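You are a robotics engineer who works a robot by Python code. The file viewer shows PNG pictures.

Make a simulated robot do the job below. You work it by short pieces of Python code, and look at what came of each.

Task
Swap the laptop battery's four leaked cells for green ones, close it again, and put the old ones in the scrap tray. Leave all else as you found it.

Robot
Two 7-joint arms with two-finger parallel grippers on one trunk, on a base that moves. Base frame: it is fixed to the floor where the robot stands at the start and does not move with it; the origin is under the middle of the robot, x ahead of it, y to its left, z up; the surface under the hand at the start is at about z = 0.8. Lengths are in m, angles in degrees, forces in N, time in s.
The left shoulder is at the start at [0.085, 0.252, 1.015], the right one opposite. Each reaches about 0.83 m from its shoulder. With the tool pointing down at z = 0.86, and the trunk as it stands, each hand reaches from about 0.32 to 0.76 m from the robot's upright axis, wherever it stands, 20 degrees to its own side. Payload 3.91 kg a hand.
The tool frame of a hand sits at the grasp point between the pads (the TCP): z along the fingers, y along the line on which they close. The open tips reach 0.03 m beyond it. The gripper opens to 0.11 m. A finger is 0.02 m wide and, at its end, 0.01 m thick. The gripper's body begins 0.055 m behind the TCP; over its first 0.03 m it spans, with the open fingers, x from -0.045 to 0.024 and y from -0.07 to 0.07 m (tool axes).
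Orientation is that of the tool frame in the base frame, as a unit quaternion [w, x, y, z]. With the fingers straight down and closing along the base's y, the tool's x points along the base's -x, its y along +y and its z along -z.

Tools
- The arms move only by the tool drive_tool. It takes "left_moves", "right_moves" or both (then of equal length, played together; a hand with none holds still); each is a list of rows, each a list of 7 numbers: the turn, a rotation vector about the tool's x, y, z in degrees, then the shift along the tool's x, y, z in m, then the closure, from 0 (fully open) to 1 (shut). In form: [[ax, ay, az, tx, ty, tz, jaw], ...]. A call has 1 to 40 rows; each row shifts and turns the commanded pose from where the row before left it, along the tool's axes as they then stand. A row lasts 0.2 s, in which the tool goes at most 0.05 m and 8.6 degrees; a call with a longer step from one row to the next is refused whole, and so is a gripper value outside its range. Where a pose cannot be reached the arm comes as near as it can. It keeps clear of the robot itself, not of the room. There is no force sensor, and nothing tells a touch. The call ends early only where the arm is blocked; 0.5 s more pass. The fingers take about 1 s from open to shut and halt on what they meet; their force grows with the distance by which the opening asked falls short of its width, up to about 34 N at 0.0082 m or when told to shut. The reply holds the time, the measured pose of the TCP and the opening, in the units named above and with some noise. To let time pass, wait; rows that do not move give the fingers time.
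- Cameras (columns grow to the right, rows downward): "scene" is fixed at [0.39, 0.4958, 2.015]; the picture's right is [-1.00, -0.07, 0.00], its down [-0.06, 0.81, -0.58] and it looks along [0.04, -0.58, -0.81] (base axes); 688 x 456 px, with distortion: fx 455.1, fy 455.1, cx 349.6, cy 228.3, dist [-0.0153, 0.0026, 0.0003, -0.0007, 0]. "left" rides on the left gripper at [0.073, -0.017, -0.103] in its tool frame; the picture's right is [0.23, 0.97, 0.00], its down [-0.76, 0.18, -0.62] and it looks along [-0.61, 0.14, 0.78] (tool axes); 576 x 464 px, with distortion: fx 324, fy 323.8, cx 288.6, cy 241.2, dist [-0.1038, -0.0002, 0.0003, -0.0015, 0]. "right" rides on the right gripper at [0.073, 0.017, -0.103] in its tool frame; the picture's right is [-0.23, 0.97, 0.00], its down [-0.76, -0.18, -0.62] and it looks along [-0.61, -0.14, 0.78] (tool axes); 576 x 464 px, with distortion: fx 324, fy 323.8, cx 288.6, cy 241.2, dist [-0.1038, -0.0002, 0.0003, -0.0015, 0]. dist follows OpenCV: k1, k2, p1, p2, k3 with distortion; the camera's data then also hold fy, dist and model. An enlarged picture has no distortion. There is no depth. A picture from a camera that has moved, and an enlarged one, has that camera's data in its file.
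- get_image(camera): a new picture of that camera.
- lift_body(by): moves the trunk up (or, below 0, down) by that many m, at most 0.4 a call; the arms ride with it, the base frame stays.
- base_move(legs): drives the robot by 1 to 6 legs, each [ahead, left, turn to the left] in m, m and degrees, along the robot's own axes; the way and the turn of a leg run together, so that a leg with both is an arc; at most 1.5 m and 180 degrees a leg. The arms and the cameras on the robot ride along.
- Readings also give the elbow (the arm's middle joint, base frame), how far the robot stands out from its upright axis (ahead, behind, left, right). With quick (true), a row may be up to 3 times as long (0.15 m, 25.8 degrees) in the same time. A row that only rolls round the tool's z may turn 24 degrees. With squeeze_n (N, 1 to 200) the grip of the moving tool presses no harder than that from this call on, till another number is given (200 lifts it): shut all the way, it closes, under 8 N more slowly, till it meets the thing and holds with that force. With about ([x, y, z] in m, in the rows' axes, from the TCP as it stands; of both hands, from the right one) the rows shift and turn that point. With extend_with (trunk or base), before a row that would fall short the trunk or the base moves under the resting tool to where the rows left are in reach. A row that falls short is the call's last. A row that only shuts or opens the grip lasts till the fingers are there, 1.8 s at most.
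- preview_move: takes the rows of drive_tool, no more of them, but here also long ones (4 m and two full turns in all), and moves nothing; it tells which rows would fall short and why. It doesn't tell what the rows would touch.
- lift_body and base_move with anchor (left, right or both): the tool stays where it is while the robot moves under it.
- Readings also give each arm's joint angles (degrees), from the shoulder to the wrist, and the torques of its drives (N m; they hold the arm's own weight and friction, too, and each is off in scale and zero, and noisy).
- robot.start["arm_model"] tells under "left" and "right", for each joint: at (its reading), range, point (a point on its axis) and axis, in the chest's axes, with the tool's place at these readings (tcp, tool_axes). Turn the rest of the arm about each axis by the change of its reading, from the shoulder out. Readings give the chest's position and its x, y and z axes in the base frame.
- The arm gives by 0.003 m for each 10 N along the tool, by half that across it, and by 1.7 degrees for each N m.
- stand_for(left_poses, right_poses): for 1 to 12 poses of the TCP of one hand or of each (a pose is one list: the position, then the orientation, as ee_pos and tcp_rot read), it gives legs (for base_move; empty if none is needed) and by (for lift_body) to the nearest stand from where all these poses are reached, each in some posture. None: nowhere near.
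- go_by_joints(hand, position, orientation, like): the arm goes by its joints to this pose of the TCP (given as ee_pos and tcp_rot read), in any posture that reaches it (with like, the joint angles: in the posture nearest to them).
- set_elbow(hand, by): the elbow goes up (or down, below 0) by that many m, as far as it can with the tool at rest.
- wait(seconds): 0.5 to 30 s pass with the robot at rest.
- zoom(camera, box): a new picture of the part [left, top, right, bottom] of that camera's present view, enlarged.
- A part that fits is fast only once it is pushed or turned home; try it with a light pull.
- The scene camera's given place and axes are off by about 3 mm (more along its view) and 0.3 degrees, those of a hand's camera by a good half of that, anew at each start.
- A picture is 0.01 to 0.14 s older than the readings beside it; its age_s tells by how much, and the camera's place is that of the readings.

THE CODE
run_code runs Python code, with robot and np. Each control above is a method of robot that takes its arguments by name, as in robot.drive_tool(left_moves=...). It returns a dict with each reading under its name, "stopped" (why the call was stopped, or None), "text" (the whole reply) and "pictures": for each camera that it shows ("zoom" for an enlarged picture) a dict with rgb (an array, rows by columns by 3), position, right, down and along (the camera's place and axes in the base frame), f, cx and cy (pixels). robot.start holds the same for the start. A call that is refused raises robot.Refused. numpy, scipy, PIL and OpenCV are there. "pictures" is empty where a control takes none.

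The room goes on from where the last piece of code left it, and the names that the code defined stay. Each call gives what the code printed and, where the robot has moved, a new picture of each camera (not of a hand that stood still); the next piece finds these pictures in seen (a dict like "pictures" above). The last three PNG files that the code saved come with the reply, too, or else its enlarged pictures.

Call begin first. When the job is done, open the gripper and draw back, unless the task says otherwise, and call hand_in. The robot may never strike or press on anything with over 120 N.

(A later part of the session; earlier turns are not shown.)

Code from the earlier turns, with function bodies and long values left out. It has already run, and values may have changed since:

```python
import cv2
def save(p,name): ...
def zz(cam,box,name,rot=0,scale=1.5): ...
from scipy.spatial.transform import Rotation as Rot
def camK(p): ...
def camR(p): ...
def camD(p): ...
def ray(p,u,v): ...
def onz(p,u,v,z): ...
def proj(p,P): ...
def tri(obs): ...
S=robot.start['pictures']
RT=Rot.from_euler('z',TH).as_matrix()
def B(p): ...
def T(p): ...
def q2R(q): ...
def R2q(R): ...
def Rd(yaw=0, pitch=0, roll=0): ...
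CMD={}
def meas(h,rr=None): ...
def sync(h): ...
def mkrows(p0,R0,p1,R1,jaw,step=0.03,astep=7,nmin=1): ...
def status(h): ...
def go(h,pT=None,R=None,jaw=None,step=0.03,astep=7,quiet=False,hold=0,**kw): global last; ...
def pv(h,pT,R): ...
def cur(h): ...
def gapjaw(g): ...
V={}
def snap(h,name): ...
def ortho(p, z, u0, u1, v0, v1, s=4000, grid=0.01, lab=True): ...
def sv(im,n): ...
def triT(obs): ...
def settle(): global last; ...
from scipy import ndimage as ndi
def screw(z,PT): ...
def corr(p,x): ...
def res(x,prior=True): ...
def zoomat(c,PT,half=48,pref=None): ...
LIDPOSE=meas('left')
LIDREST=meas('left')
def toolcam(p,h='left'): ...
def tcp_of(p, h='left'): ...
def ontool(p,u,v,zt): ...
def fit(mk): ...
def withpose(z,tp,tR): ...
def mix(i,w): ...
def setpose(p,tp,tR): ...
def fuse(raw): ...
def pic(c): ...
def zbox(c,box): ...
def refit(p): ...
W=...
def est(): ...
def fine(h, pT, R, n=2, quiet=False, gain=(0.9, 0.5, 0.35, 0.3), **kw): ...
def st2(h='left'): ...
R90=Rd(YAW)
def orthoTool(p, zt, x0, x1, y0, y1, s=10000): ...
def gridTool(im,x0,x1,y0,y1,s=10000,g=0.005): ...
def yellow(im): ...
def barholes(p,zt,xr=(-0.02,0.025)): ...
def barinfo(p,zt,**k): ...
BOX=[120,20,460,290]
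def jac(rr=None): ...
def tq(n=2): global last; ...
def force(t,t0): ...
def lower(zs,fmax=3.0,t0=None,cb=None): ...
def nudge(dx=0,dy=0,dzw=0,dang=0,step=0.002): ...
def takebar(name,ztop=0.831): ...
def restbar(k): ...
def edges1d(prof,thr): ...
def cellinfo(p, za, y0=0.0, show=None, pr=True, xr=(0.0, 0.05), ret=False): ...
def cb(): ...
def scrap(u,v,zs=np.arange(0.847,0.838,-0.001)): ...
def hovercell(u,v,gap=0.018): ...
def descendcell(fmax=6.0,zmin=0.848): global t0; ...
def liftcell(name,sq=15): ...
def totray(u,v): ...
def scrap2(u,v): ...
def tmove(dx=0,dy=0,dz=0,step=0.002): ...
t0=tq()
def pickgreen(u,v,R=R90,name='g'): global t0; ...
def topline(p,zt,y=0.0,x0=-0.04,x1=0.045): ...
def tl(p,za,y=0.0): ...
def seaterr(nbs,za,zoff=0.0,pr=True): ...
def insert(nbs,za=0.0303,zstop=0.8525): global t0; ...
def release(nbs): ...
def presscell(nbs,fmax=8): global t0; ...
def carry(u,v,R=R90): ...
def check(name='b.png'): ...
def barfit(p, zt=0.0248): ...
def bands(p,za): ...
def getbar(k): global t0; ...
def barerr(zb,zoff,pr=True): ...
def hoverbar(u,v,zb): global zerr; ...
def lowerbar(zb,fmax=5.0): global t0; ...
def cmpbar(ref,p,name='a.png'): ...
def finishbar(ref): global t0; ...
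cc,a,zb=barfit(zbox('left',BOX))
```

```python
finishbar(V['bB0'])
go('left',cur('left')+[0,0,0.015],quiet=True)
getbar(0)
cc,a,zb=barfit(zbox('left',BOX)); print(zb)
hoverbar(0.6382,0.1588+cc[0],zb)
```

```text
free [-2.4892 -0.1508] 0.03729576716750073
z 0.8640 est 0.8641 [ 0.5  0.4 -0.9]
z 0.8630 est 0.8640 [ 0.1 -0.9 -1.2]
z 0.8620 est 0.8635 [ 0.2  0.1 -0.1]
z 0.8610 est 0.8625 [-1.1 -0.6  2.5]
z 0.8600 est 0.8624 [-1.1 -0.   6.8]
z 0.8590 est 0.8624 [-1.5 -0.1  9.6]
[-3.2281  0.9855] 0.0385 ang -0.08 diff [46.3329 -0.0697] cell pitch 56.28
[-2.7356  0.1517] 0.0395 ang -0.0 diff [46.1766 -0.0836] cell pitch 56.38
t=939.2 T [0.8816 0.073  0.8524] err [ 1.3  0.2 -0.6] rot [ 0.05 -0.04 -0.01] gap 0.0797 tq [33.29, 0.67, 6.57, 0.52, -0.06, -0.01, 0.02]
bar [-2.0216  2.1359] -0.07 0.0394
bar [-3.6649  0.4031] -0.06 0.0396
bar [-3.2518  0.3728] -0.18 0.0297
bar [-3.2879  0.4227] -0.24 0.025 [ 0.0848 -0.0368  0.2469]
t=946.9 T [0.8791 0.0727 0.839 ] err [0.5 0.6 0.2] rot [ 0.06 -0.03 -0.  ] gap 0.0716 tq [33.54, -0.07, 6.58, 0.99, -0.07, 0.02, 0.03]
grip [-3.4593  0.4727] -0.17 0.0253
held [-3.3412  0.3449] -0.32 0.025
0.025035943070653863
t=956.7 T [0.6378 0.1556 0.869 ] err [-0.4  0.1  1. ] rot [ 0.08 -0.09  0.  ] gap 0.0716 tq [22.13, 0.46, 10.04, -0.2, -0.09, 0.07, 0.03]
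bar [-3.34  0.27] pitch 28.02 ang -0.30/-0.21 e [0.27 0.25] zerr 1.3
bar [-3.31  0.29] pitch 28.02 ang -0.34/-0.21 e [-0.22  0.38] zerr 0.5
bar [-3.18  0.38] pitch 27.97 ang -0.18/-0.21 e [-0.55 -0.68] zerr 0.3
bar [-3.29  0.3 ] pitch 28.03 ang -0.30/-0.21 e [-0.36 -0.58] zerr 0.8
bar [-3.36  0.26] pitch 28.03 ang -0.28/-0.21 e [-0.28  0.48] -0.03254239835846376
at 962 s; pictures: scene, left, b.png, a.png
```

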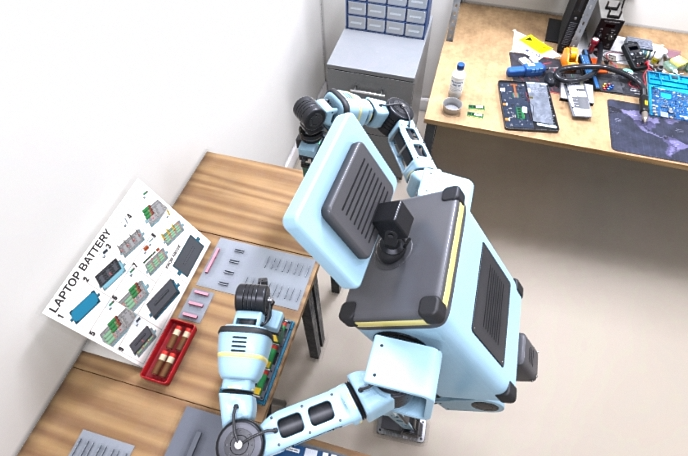

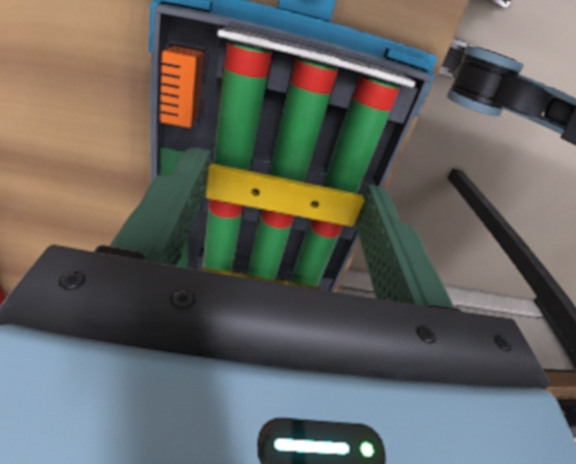

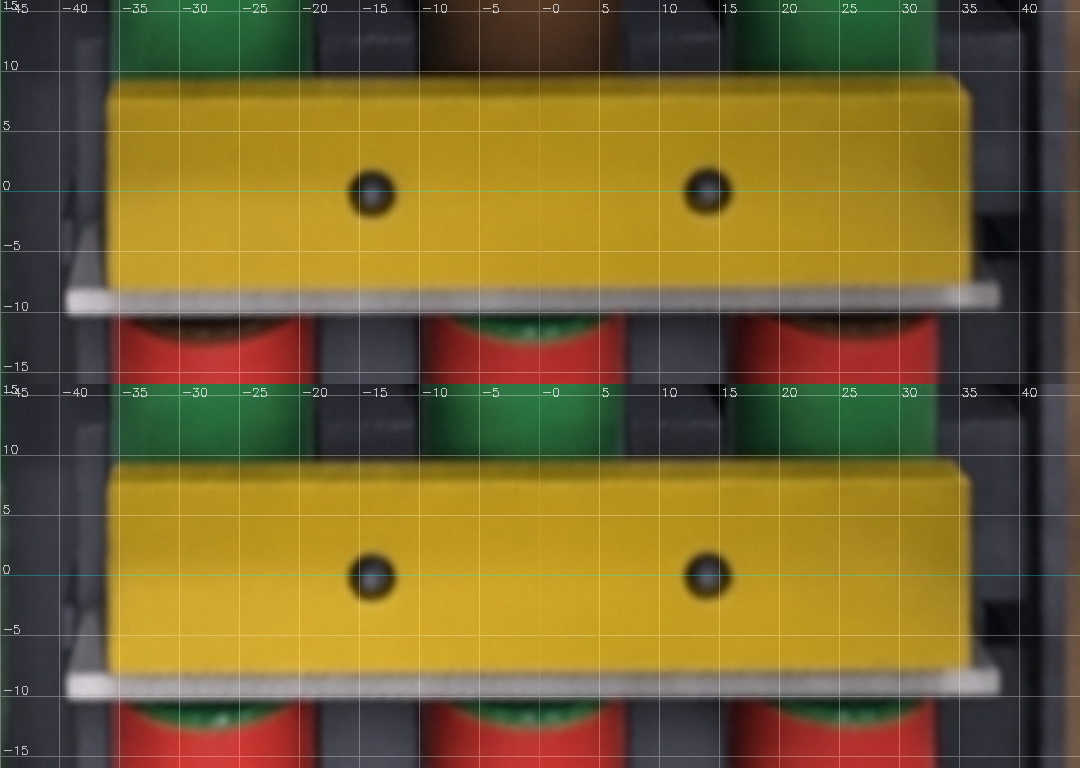

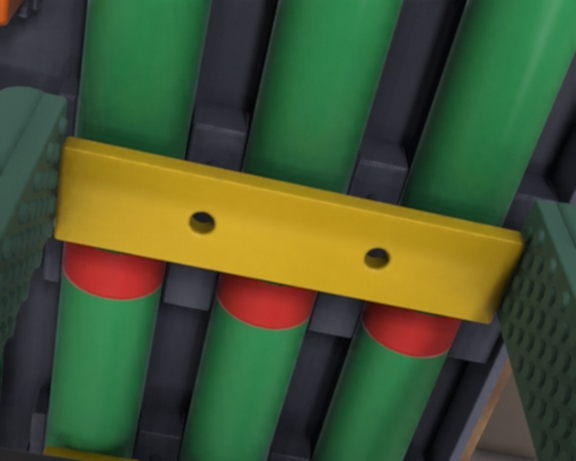

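```python
lowerbar(zb); cmpbar(V['bA2'],zbox('left',BOX),'b.png')
```

```text
bar [-3.31  0.28] pitch 28.02 ang -0.28/-0.21 e [-0.4   0.43] z 0.8613 above seat 4.1 F [-0.1 -0.3 -0.9]
bar [-3.35  0.26] pitch 28.02 ang -0.31/-0.24 e [-1.14  0.71] z 0.8603 above seat 3.2 F [-0.2  0.5  0. ]
bar [-3.27  0.3 ] pitch 28.02 ang -0.28/-0.21 e [0.2  1.14] z 0.8593 above seat 3.9 F [ 0.5  0.3 -0.6]
bar [-3.2   0.35] pitch 27.98 ang -0.21/-0.20 e [ 0.36 -0.16] z 0.8583 above seat 2.4 F [-0.1 -1.3  0.5]
bar [-3.35  0.26] pitch 28.03 ang -0.30/-0.22 e [ 0.5  -0.04] z 0.8573 above seat 0.1 F [ 0.2  0.  -0.2]
bar [-3.36  0.26] pitch 28.03 ang -0.31/-0.23 e [0.56 0.61] z 0.8563 above seat 0.1 F [ 0.1 -0.4 -2.8]
bar [-3.41  0.21] pitch 28.02 ang -0.31/-0.22 e [ 0.19 -0.32] z 0.8553 above seat 0.0 F [-0.2  0.1  2.8]
bar [-3.41  0.22] pitch 28.03 ang -0.30/-0.21 e [ 0.18 -0.3 ] z 0.8543 above seat 0.0 F [ 0.3 -0.5  3.7]
bar [-3.41  0.22] pitch 28.02 ang -0.33/-0.19 e [ 0.17 -0.32] z 0.8533 above seat 0.0 F [-0.3  0.2  6.5]
[-3.3381  0.2084] 0.0253 diff [46.369  -0.2653] cell pitch 56.34
[-3.3449  0.2076] 0.025 diff [46.5031 -0.5142] cell pitch 56.44
at 973 s; pictures: scene, left, a.png, b.png
```

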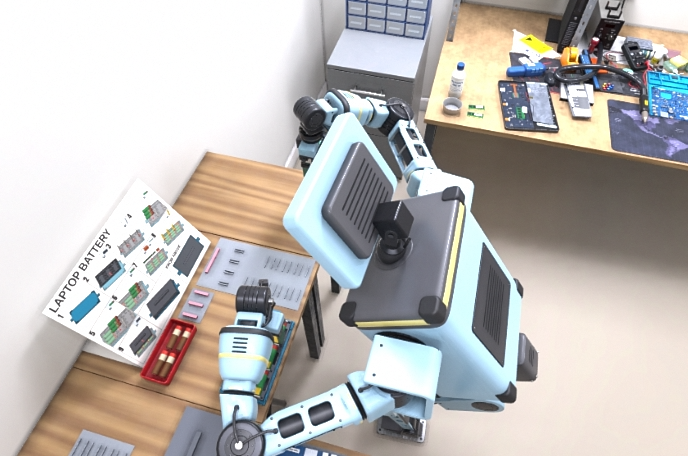

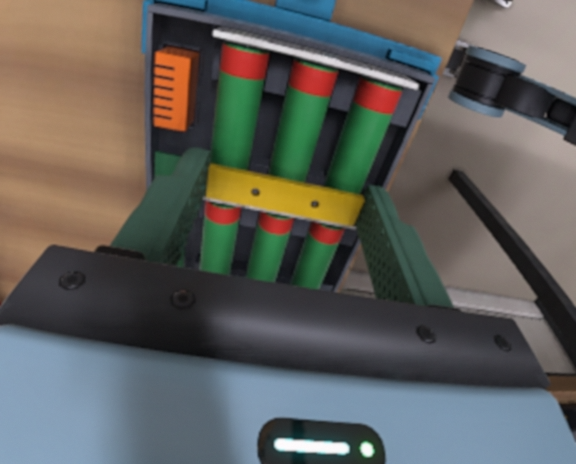

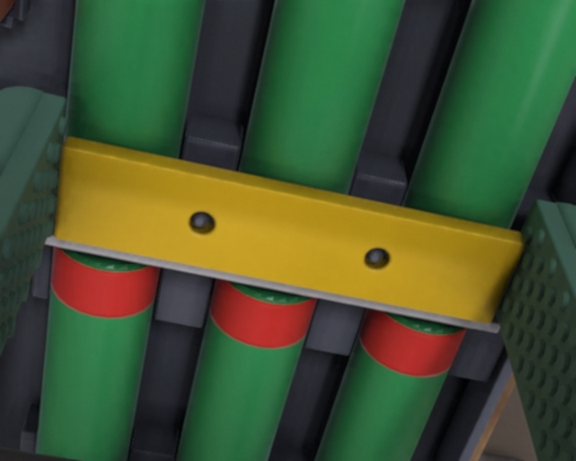

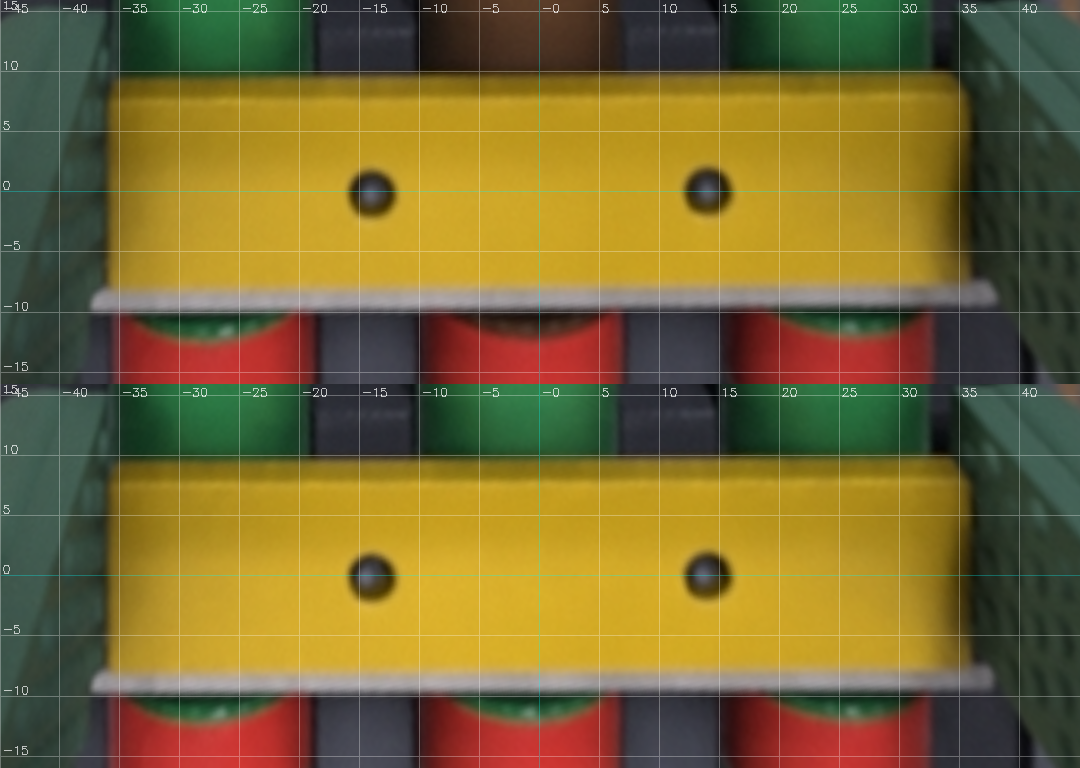

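```python
finishbar(V['bA0'])
go('left',[0.646,0.19,0.97],quiet=True,jaw=0.0); fine('left',[0.646,0.16,0.97],R90)
V['f1']=zbox('left',[130,0,450,258]); V['f1b']=pic('left')
sv(ortho(V['f1'],0.8213,0.575,0.715,0.07,0.33,4400,0.01),'c.png')
save(V['f1'],'a.png')
```

```text
free [-3.0952 -0.0263] 0.0369770272066154
z 0.8640 est 0.8641 [-0.1  0.1  0.6]
z 0.8630 est 0.8637 [0.4 0.2 0.5]
z 0.8620 est 0.8627 [0.3 0.  3.3]
z 0.8610 est 0.8627 [ 0.7 -0.1  5.3]
z 0.8600 est 0.8627 [0.1 0.6 8. ]
[-3.1336 -0.2921] 0.0412 ang -0.13 diff [46.3396 -0.1873] cell pitch 56.23
[-2.4713 -0.2311] 0.038 ang -0.28 diff [46.0316 -0.4479] cell pitch 56.43
t=995.1 T [0.6454 0.1596 0.9706] err [-0.6 -0.4  0.6] rot [ 0.04 -0.27 -0.13] gap 0.1101 tq [23.01, -0.46, 10.3, -2.01, -0.08, -0.06, -0.01]
at 995 s; pictures: scene, left, b.png, c.png, a.png
```

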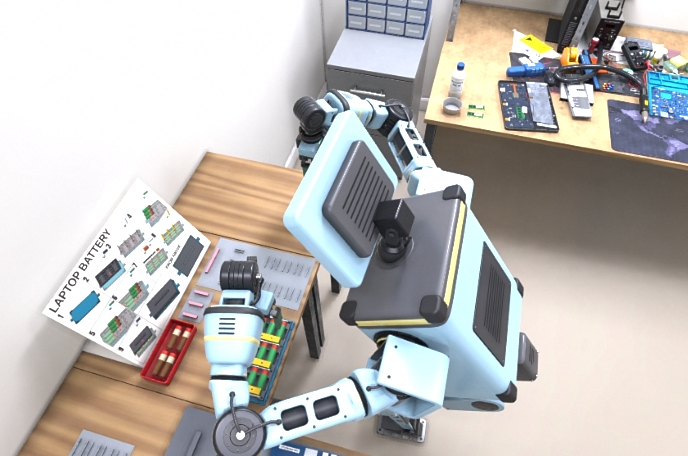

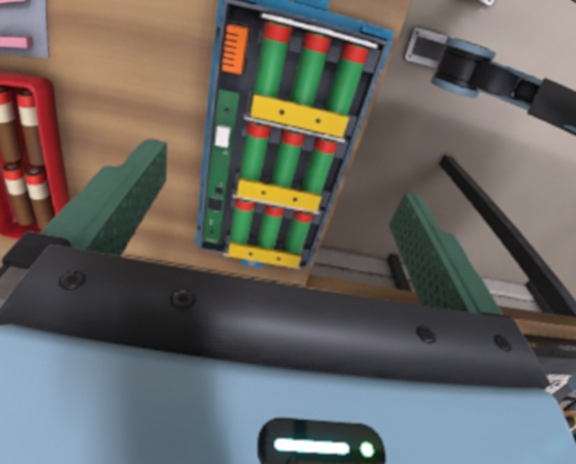

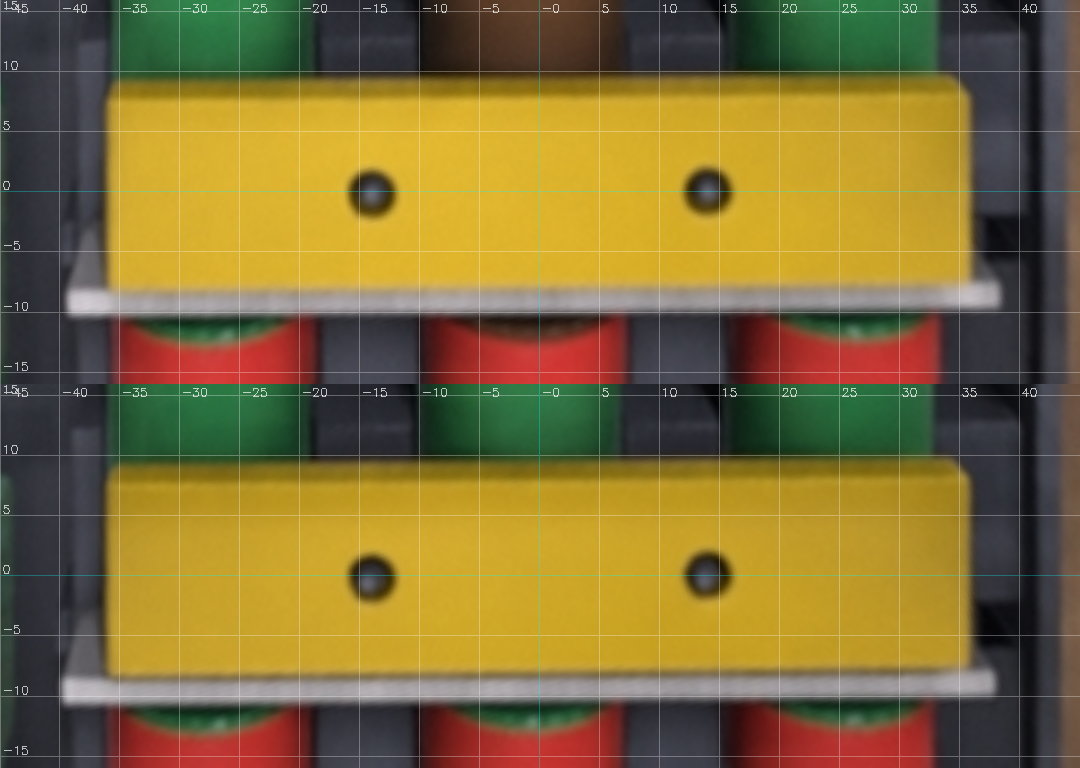

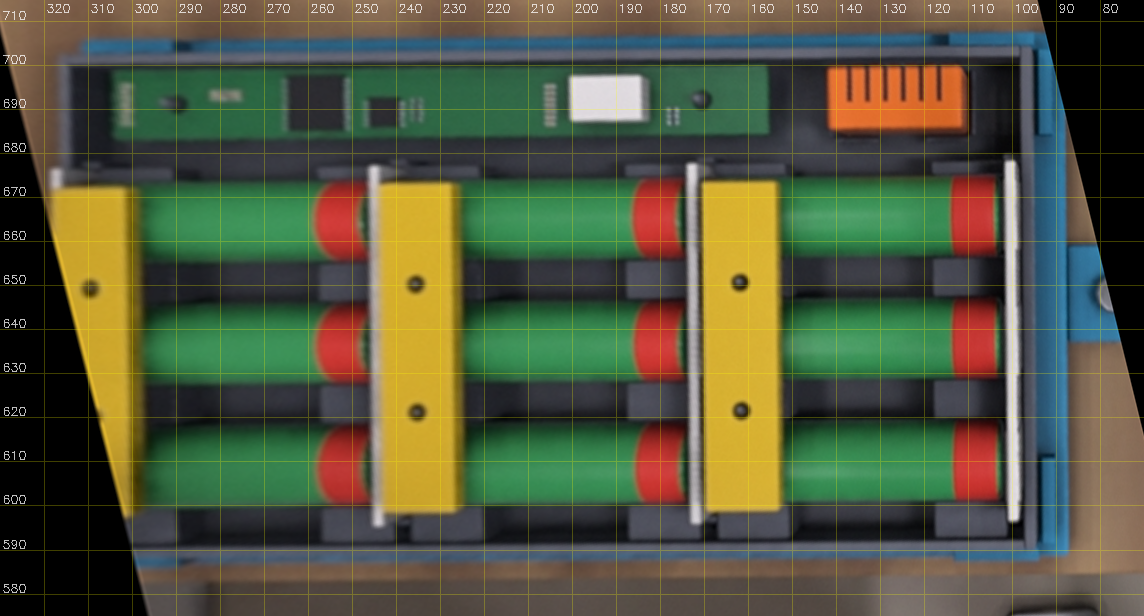

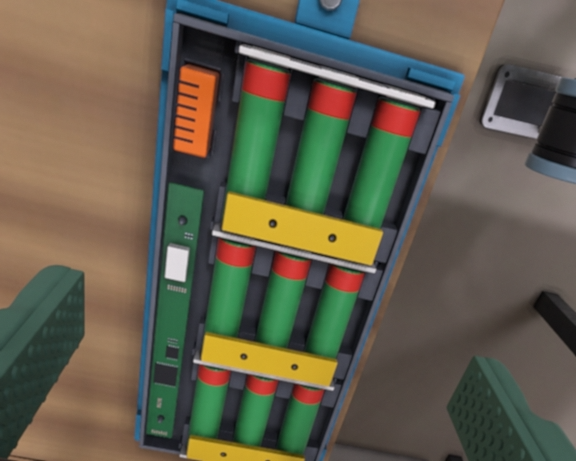

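```python
LBOX=[120,0,520,322]
def lidfit(p,zl):
    # zl: tool-z of the lid's top face. Returns y of both long edges at two x, and x of the handle's end
    out=[]
    for x in (0.02,0.055):
        row=[]
        for y0 in (-0.0605,0.0605):
            im=orthoTool(p,zl,x-0.004,x+0.004,y0-0.006,y0+0.006,20000).astype(float).mean(0)
            g=np.abs(np.gradient(ndi.gaussian_filter1d(im[:,0]-im[:,2],4))); i=np.argmax(g[10:-10])+10
            row.append(y0-0.006+(i+.5)/20000)
        out.append(row)
    out=np.array(out); yc=out.mean(1); w=(out[:,1]-out[:,0]).mean()
    im=orthoTool(p,zl-0.0105,0.052,0.074,yc[1]-0.003,yc[1]+0.003,20000).astype(float).mean((1,2))
    g=np.gradient(ndi.gaussian_filter1d(im,4)); i=np.argmax(g[10:-10])+10
    return dict(y=np.round(yc*1000,2),w=round(w*1000,2),ang=round(np.degrees(np.arctan2(yc[1]-yc[0],0.035)),2),x=round((0.074-(i+.5)/20000)*1000,2))
print('ref',lidfit(V['lidgrip'],0.0305),T(W['lidgrip']['tcp'][0]),T(W['lidgripz']['tcp'][0]),T(LIDPOSE[0]))
for k in ['lidgripz','lidup','lidrest','lidrest_open']: print(k,lidfit(V[k],0.0305))
print(np.degrees(Rot.from_matrix(W['lidgripz']['tcp'][1]@R90.T).as_rotvec()))
LR=T(LIDREST[0]); print(LR)
go('left',[LR[0],LR[1],0.93],quiet=True,jaw=gapjaw(0.035))
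fine('left',[LR[0]+0.001,LR[1],0.868],R90,n=3)
p=zbox('left',LBOX); print(lidfit(p,0.0305+0.868-0.8479)); save(p,'a.png')
```

```text
ref {'y': array([-0.45, -0.63]), 'w': np.float64(119.58), 'ang': np.float64(-0.29), 'x': np.float64(62.78)} [0.6464 0.2035 0.8648] [0.6464 0.2035 0.8648] [0.6461 0.2039 0.8651]
lidgripz {'y': array([-0.18, -0.3 ]), 'w': np.float64(119.78), 'ang': np.float64(-0.2), 'x': np.float64(61.78)}
lidup {'y': array([-0.18, -0.33]), 'w': np.float64(119.75), 'ang': np.float64(-0.25), 'x': np.float64(63.32)}
lidrest {'y': array([-0.18, -0.35]), 'w': np.float64(119.83), 'ang': np.float64(-0.29), 'x': np.float64(63.28)}
lidrest_open {'y': array([-0.  , -0.13]), 'w': np.float64(119.78), 'ang': np.float64(-0.2), 'x': np.float64(63.28)}
[ 0.0473 -0.0341 -0.0093]
[0.7081 0.4905 0.8479]
t=1002.9 T [0.7095 0.4903 0.8682] err [ 0.4 -0.2  0.2] rot [-0.32 -0.18  0.19] gap 0.0348 tq [18.76, 0.63, 11.05, 0.45, -0.06, 0.01, 0.05]
{'y': array([0.62, 0.55]), 'w': np.float64(118.92), 'ang': np.float64(-0.12), 'x': np.float64(64.22)}
at 1003 s; pictures: scene, left, a.png
```

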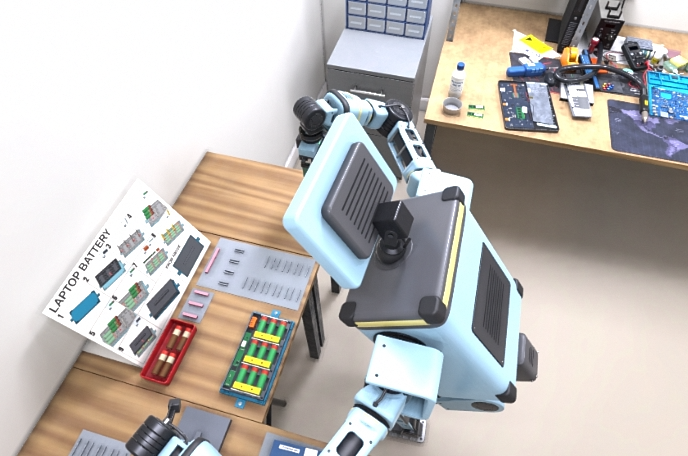

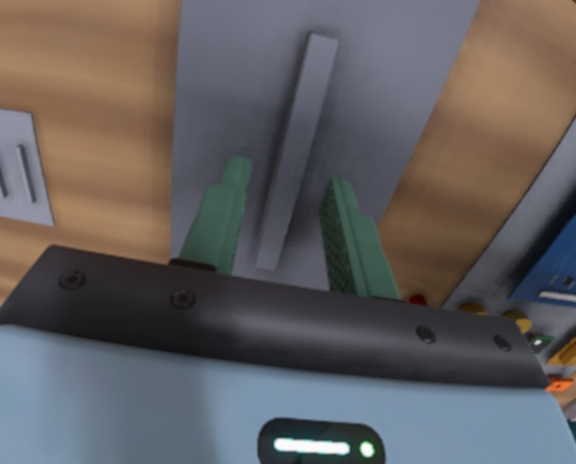

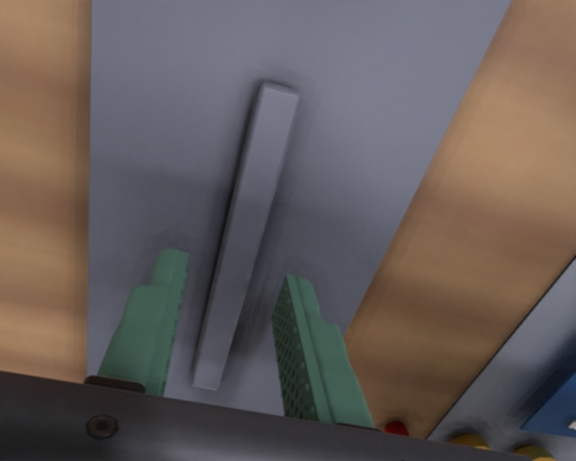

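```python
nudge(0.0008,0.0006); t0=tq(); c=cur('left')
go('left',[c[0],c[1],0.853],quiet=True,step=0.003); settle(); f=lidfit(zbox('left',LBOX),0.0305+0.005); print(f)
nudge(0.7*(f['x']-63.28)/1000,0.6*(f['y'].mean()+0.25)/1000)
c=cur('left'); go('left',[c[0],c[1],0.8480],quiet=True,step=0.002); print(force(tq(),t0)); st2(); print(lidfit(zbox('left',LBOX),0.0305))
go('left',jaw=1.0,squeeze_n=30,quiet=True); settle(); st2(); print(lidfit(zbox('left',LBOX),0.0305))
go('left',cur('left')+[0,0,0.012],quiet=True,step=0.003); settle(); p=zbox('left',[120,0,460,270]); print(lidfit(p,0.0305)); V['lid2']=p
ims=[gridTool(orthoTool(q,0.020,0.045,0.075,-0.015,0.015,18000),0.045,0.075,-0.015,0.015,18000) for q in (V['lidup'],p)]
sv(np.hstack(ims),'a.png')
```

```text
{'y': array([0.13, 0.03]), 'w': np.float64(119.15), 'ang': np.float64(-0.16), 'x': np.float64(62.22)}
[-0.2694 -0.3411  0.1848]
t=1010.1 T [0.7085 0.4913 0.8471] err [ 0.2  0.8 -0.9] rot [-0.3  -0.18  0.21] gap 0.0348 tq [18.97, 0.59, 11.44, 0.03, -0.1, -0.04, 0.06]
{'y': array([-0.13, -0.22]), 'w': np.float64(119.1), 'ang': np.float64(-0.16), 'x': np.float64(63.28)}
t=1011.3 T [0.7084 0.4911 0.8483] err [0.1 0.6 0.3] rot [-0.29 -0.03  0.16] gap 0.0132 tq [18.46, 1.55, 11.47, 0.22, -0.03, -0.03, 0.03]
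{'y': array([-0.15, -0.22]), 'w': np.float64(119.08), 'ang': np.float64(-0.12), 'x': np.float64(64.57)}
{'y': array([-0.15, -0.22]), 'w': np.float64(119.08), 'ang': np.float64(-0.12), 'x': np.float64(64.57)}
at 1013 s; pictures: scene, left, a.png
```

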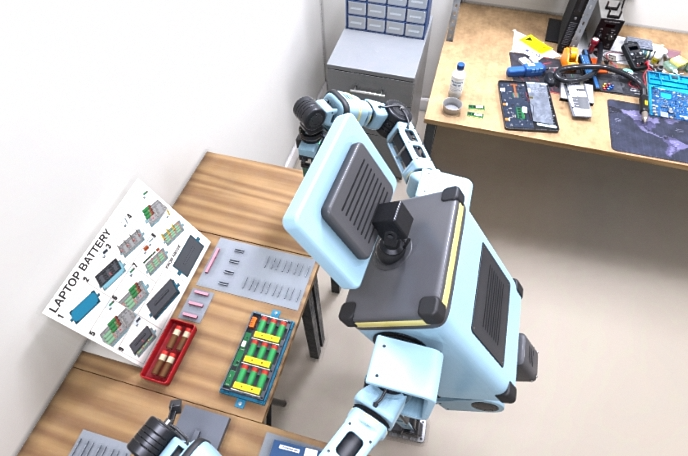

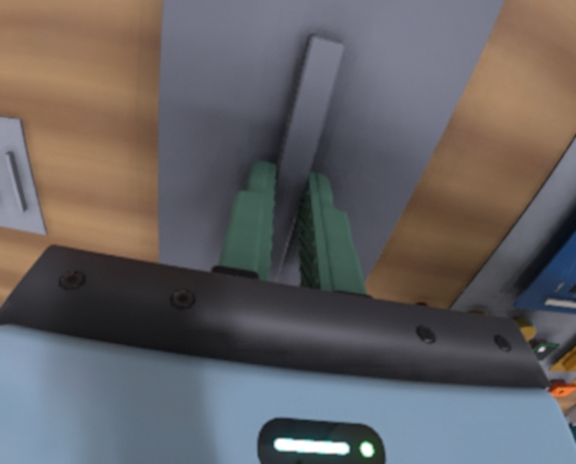

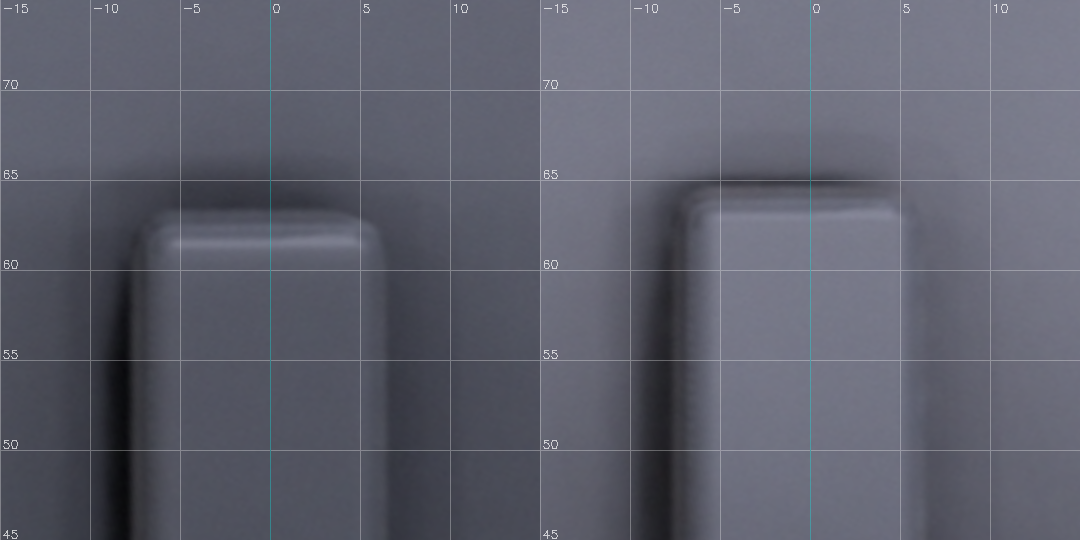

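```python
go('left',[LR[0],LR[1],0.92],quiet=True,step=0.012)
go('left',[0.6463,0.205,0.92],quiet=True,step=0.018)
fine('left',[0.6463,0.205,0.895],R90,n=3)
print(lidfit(zbox('left',LBOX),0.0305))
errs=[]
for z in (0.892,0.889,0.886,0.884):
    go('left',[0.6463,0.205,z],quiet=True); settle(); pe,Re=est(); errs.append(np.r_[T(pe)-cur('left'),np.degrees(RT.T@Rot.from_matrix(Re@R90.T).as_rotvec())])
errs=np.array(errs); print(errs[:,:3]*1000,errs[:,3:]); m=errs.mean(0)
pc,Rc=CMD['left']; CMD['left']=(pc+B(m[:3])*0.8,Rot.from_rotvec(np.radians(B(m[3:]))*0.8).as_matrix()@Rc)
go('left',[0.6463,0.205,0.882],R90,quiet=True); t0=tq()
lower([0.880,0.878,0.876,0.874,0.872,0.871,0.870,0.869,0.868,0.867,0.866,0.865,0.864,0.863],4.0,t0=t0)
save(zbox('scene',[225,340,300,415]),'a.png')
```

```text
t=1022.7 T [0.6465 0.205  0.8938] err [ 0.2 -0.  -1.2] rot [ 0.2   0.14 -0.38] gap 0.0132 tq [22.23, 0.55, 10.27, -0.4, -0.12, 0.06, 0.03]
{'y': array([-0.1, -0.3]), 'w': np.float64(119.1), 'ang': np.float64(-0.33), 'x': np.float64(64.68)}
[[ 1.1142  0.0273 -0.247 ]
 [ 1.3602  0.0465 -0.4706]
 [ 1.0861  0.2988  0.2561]
 [ 1.5775  0.2976 -0.2601]] [[ 0.1743  0.1483 -0.3465]
 [ 0.1555  0.1498 -0.4267]
 [ 0.2054  0.1917 -0.3772]
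 [ 0.2469  0.1316 -0.4243]]
z 0.8800 est [0.647  0.205  0.8806] F [-0.  -0.1  0.4]
z 0.8780 est [0.647  0.2046 0.8787] F [-0.1 -0.3  0.1]
z 0.8760 est [0.6472 0.2047 0.8766] F [-0.  -0.1 -0.3]
z 0.8740 est [0.6465 0.2044 0.8746] F [ 0.2 -0.3  0.5]
z 0.8720 est [0.646  0.2042 0.8735] F [ 0.3  0.1 -0.2]
z 0.8710 est [0.6465 0.2038 0.872 ] F [ 0.  -0.4 -0.4]
z 0.8700 est [0.6474 0.2044 0.8714] F [-0.2 -0.1  0.2]
z 0.8690 est [0.6455 0.2039 0.8694] F [0.2 0.  0.9]
z 0.8680 est [0.6468 0.2042 0.8683] F [-2.2 -0.3 -0.4]
z 0.8670 est [0.6467 0.2042 0.8681] F [-0.9 -0.6  0.8]
z 0.8660 est [0.6466 0.2041 0.8666] F [-0.3 -0.1 -0.3]
z 0.8650 est [0.6474 0.2053 0.8647] F [-0.2 -0.4  0.3]
z 0.8640 est [0.6475 0.2053 0.8648] F [ 0.1 -0.3 -0.2]
z 0.8630 est [0.6458 0.2056 0.8657] F [-0.8  0.5  7.7]
at 1050 s; pictures: scene, left, a.png
```

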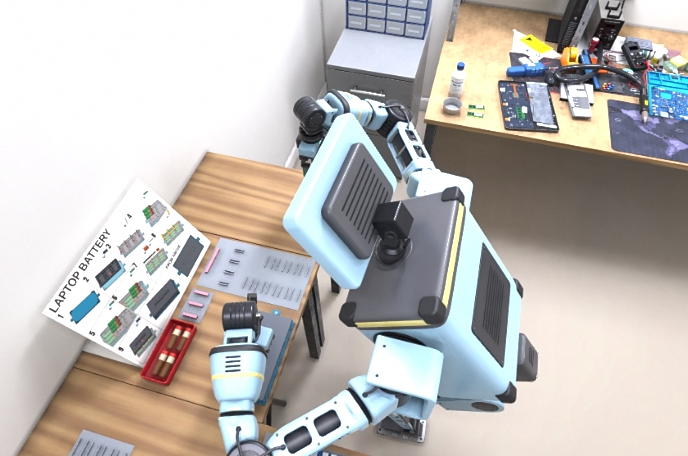

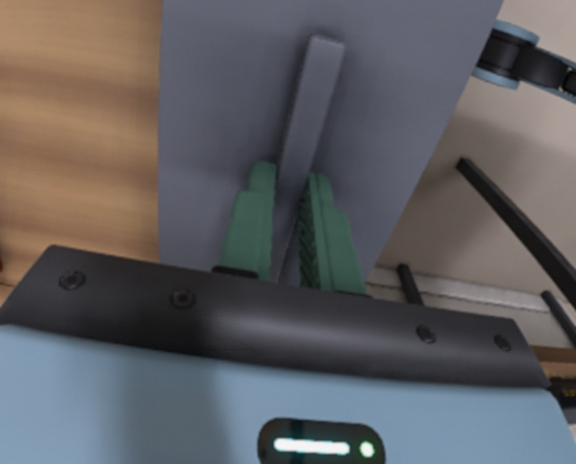

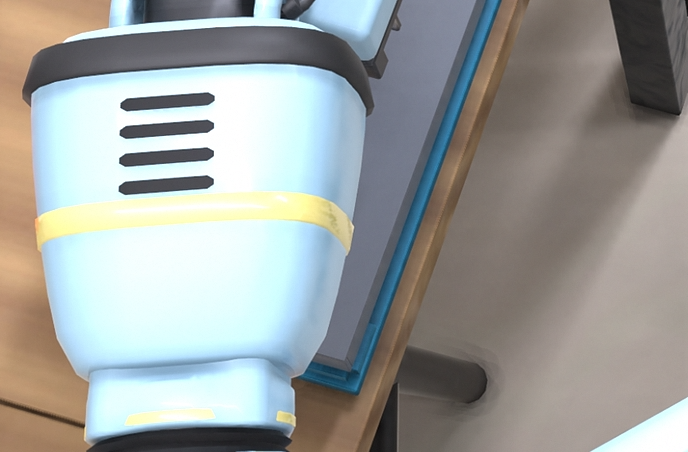

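```python
lower([0.862,0.861,0.860],15.0,t0=t0); print(lidfit(zbox('left',LBOX),0.0305))
c=cur('left'); go('left',[c[0],c[1],0.8638],quiet=True); print(force(tq(),t0))
go('left',jaw=gapjaw(0.035),quiet=True); settle(); print(lidfit(zbox('left',LBOX),0.0305)); st2()
go('left',[c[0],c[1],0.887],quiet=True,step=0.005)
go('left',jaw=1.0,squeeze_n=15,quiet=True)
for v in (0.205,0.155,0.255):
    go('left',[0.6463,v,0.885],quiet=True); go('left',[0.6463,v,0.880],quiet=True,step=0.003); t0=tq(); print(v)
    lower(np.arange(0.878,0.868,-0.0015),12,t0=t0)
    go('left',[0.6463,v,0.887],quiet=True,step=0.004)
fine('left',[0.646,0.13,0.91],R90,jaw=gapjaw(0.04),n=3)
V['e1']=zoomat('left',[0.646,0.13,0.835],130)
sv(np.hstack([V['h1']['rgb'],V['e1']['rgb']]),'a.png')
sv(np.hstack([ortho(W['h1'],0.834,0.575,0.72,0.06,0.16,5500,0.01),ortho(V['e1'],0.834,0.575,0.72,0.06,0.16,5500,0.01)]),'b.png')
```

```text
z 0.8620 est [0.6458 0.2056 0.8657] F [-1.2  0.4 10.8]
z 0.8610 est [0.6458 0.2055 0.8657] F [-2.4  3.1 14.8]
z 0.8600 est [0.6458 0.2056 0.8656] F [-2.3  3.6 17. ]
{'y': array([-0.23, -0.38]), 'w': np.float64(119.1), 'ang': np.float64(-0.25), 'x': np.float64(64.68)}
[-1.2988  2.7089  4.5487]
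{'y': array([-0.05, -0.22]), 'w': np.float64(119.68), 'ang': np.float64(-0.29), 'x': np.float64(63.38)}
t=1056.8 T [0.6471 0.2046 0.8651] err [ 0.8 -0.4  1.3] rot [-0.21 -0.28  0.11] gap 0.0348 tq [19.51, -0.36, 8.75, 0.53, 0.37, 0.09, 0.05]
0.205
z 0.8780 est [0.6471 0.2038 0.8779] F [ 0.1 -0.3  0.3]
z 0.8765 est [0.6471 0.2041 0.8766] F [ 0.  -0.2 -0.4]
z 0.8750 est [0.647  0.204  0.8756] F [0.1 0.1 0.8]
z 0.8735 est [0.647  0.204  0.8755] F [-0.2  0.3  6.9]
z 0.8720 est [0.6468 0.2043 0.8756] F [ 0.6 -1.6  9.7]
z 0.8705 est [0.6469 0.204  0.8751] F [-0.7  0.8 12.5]
0.155
z 0.8780 est [0.6475 0.1553 0.8786] F [ 0.4 -0.1 -0.8]
z 0.8765 est [0.6471 0.1556 0.8774] F [ 0.5 -0.5  0.3]
z 0.8750 est [0.647  0.154  0.8759] F [ 0.5 -0.   1.1]
z 0.8735 est [0.6471 0.1545 0.8759] F [0.6 0.3 4.1]
z 0.8720 est [0.6476 0.1542 0.8762] F [3.9 1.4 7.6]
z 0.8705 est [0.6476 0.1542 0.8762] F [ 0.3  1.2 13.9]
0.255
z 0.8780 est [0.6457 0.2541 0.8786] F [ 0.  -0.1 -0.6]
z 0.8765 est [0.6462 0.2552 0.877 ] F [-0.2 -0.5  0.1]
z 0.8750 est [0.646  0.2539 0.8757] F [-0.2 -0.3 -0.8]
z 0.8735 est [0.6462 0.2538 0.8754] F [0.5 0.4 2.9]
z 0.8720 est [0.6462 0.2539 0.8754] F [0.1 0.2 6.3]
z 0.8705 est [0.6464 0.2534 0.8755] F [-0.4  0.7 12.7]
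t=1103.4 T [0.6452 0.1295 0.9097] err [-0.8 -0.5 -0.3] rot [0.41 0.03 0.03] gap 0.0398 tq [23.89, 0.54, 10.11, -0.99, -0.04, 0.02, -0.02]
at 1103 s; pictures: scene, left, a.png, b.png
```

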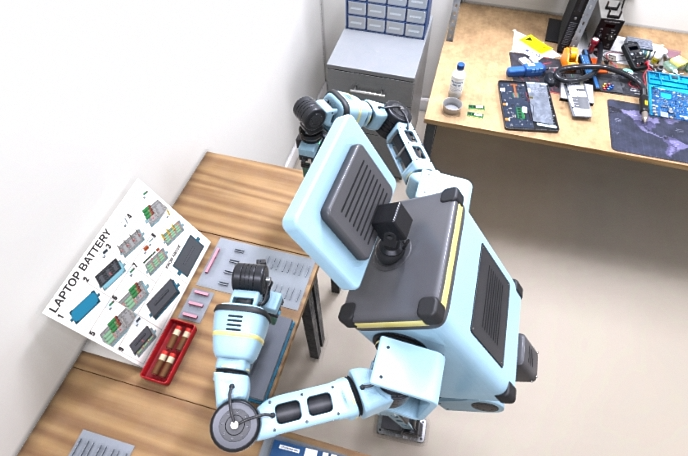

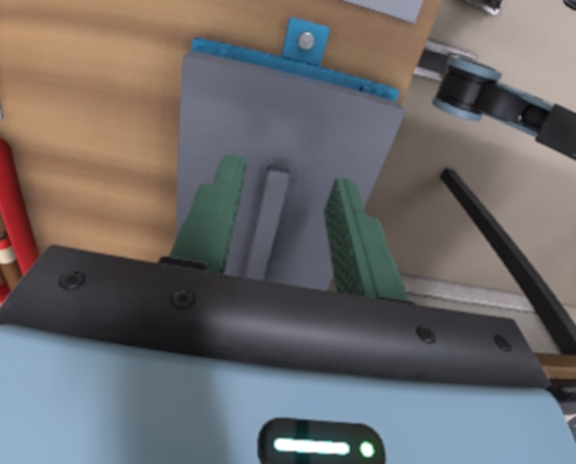

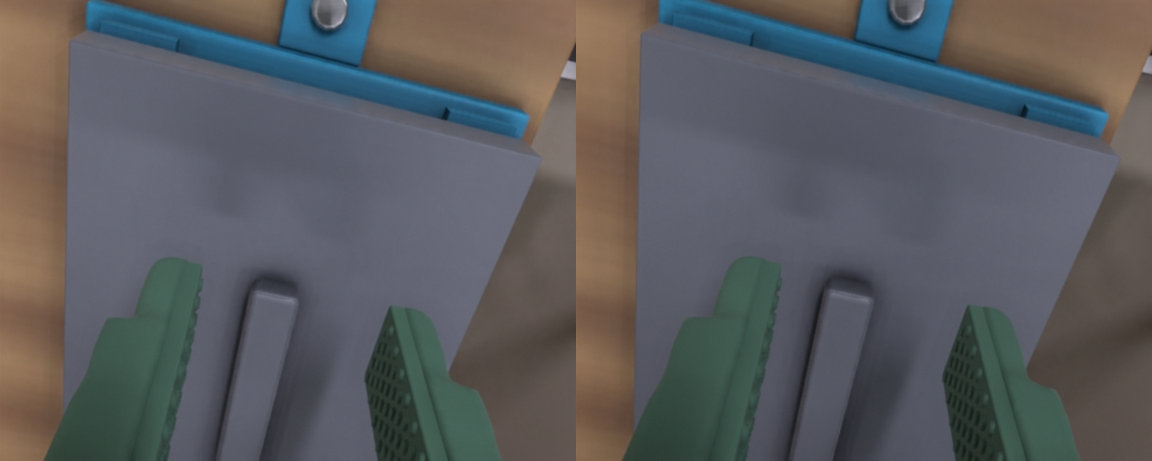

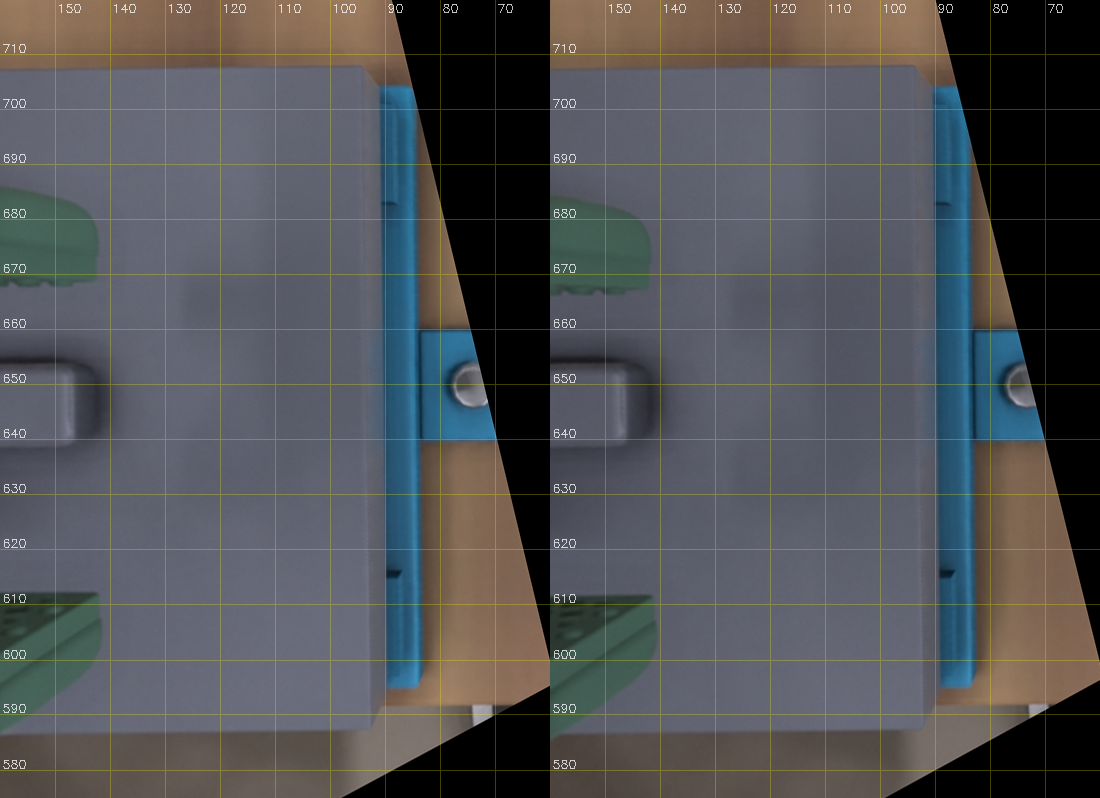

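```python
go('left',[0.66,0.2,1.0],quiet=True,jaw=0.0)
go('left',[0.67,0.234,1.04],Rd(0))
last=robot.base_move(legs=[[-0.2,0.01,0],[0,0,11]]); print(last['text'])
now=robot.get_image(camera='scene')['pictures']['scene']
a=S['scene']['rgb'][170:456,30:340]; b=now['rgb'][170:456,30:340]
sv(cv2.resize(np.hstack([a,b]),None,fx=2,fy=2,interpolation=cv2.INTER_CUBIC),'a.png')
save(zbox('scene',[130,290,320,430]),'b.png')
```

```text
left t=1107.7 T [0.6692 0.2342 1.0395] err mm [-0.8  0.2 -0.5] rot err [ 0.01 -0.11 -0.36] gap 0.1098 stopped None
time: 1110.1
left_ee_pos: [0.4659, 0.245, 1.0401]
left_tcp_rot: [0.001, 0.001, 1.0, 0.001]
left_finger_gap: 0.1098
left_joint angles: [148.0, 48.2, -81.6, 104.3, -67.8, 110.3, -118.8]
left_joint torques: [22.17, -2.03, 9.7, -2.46, -0.13, 0.09, 0.06]
left_elbow: [0.3063, 0.4792, 1.1127]
right_ee_pos: [0.4606, -0.3493, 0.9846]
right_tcp_rot: [0.001, 0.001, 1.0, 0.0]
right_finger_gap: 0.1099
right_joint angles: [129.7, 63.1, -66.8, 108.8, 101.6, -115.1, 48.7]
right_joint torques: [11.96, 0.66, 8.46, -1.39, 0.29, 0.04, 0.09]
right_elbow: [0.2538, -0.5388, 1.0383]
trunk travel left (down, up): [-0.273, 0.241]
robot x, y, heading: [-0.0026, 0.0001, -0.0]
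stands out: [0.519, 0.319, 0.551, 0.611]
chest position: [0.0639, -0.0009, 1.0248]
chest axes: [[0.819, -0.0006, -0.5738], [0.0009, 1.0, 0.0001], [0.5738, -0.0006, 0.819]]
at 1110 s; pictures: scene, right, left, a.png, b.png
```

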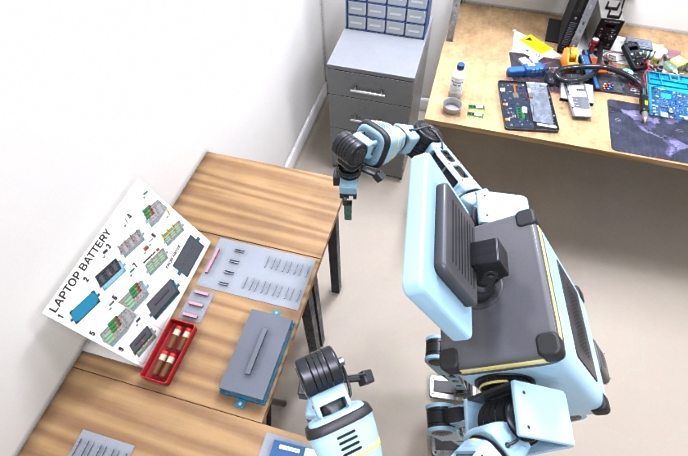

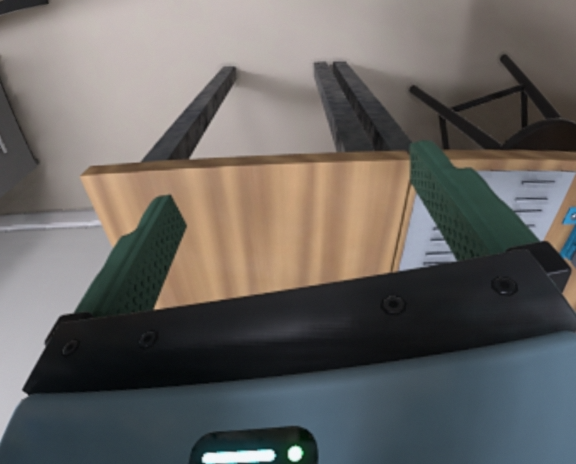

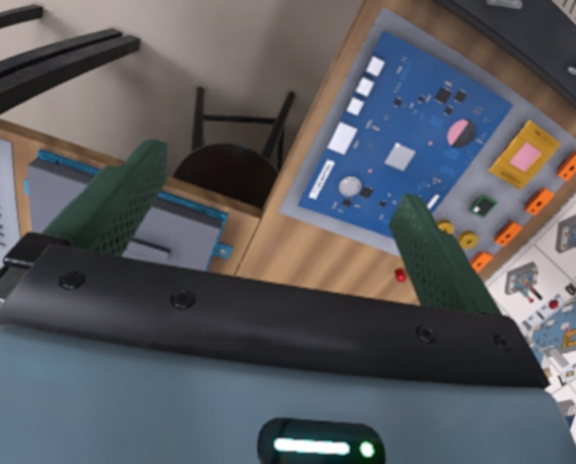

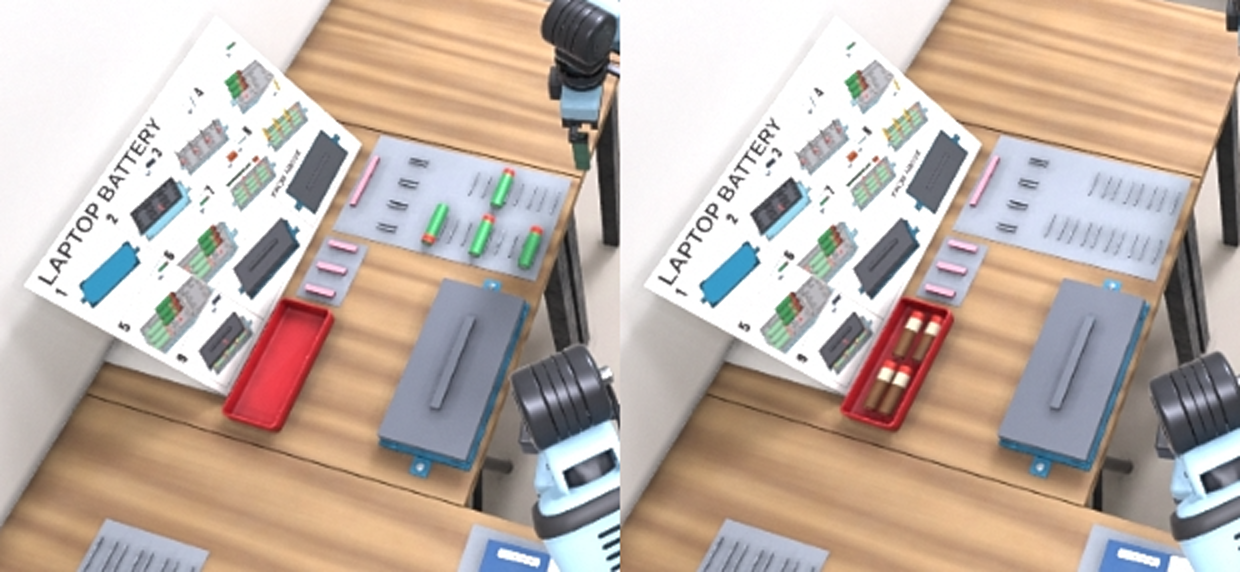

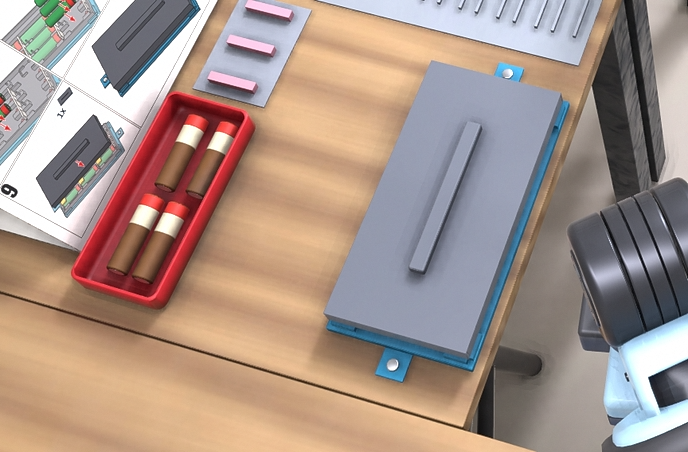

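Request:
hand_in()

```text
Handed in.
```

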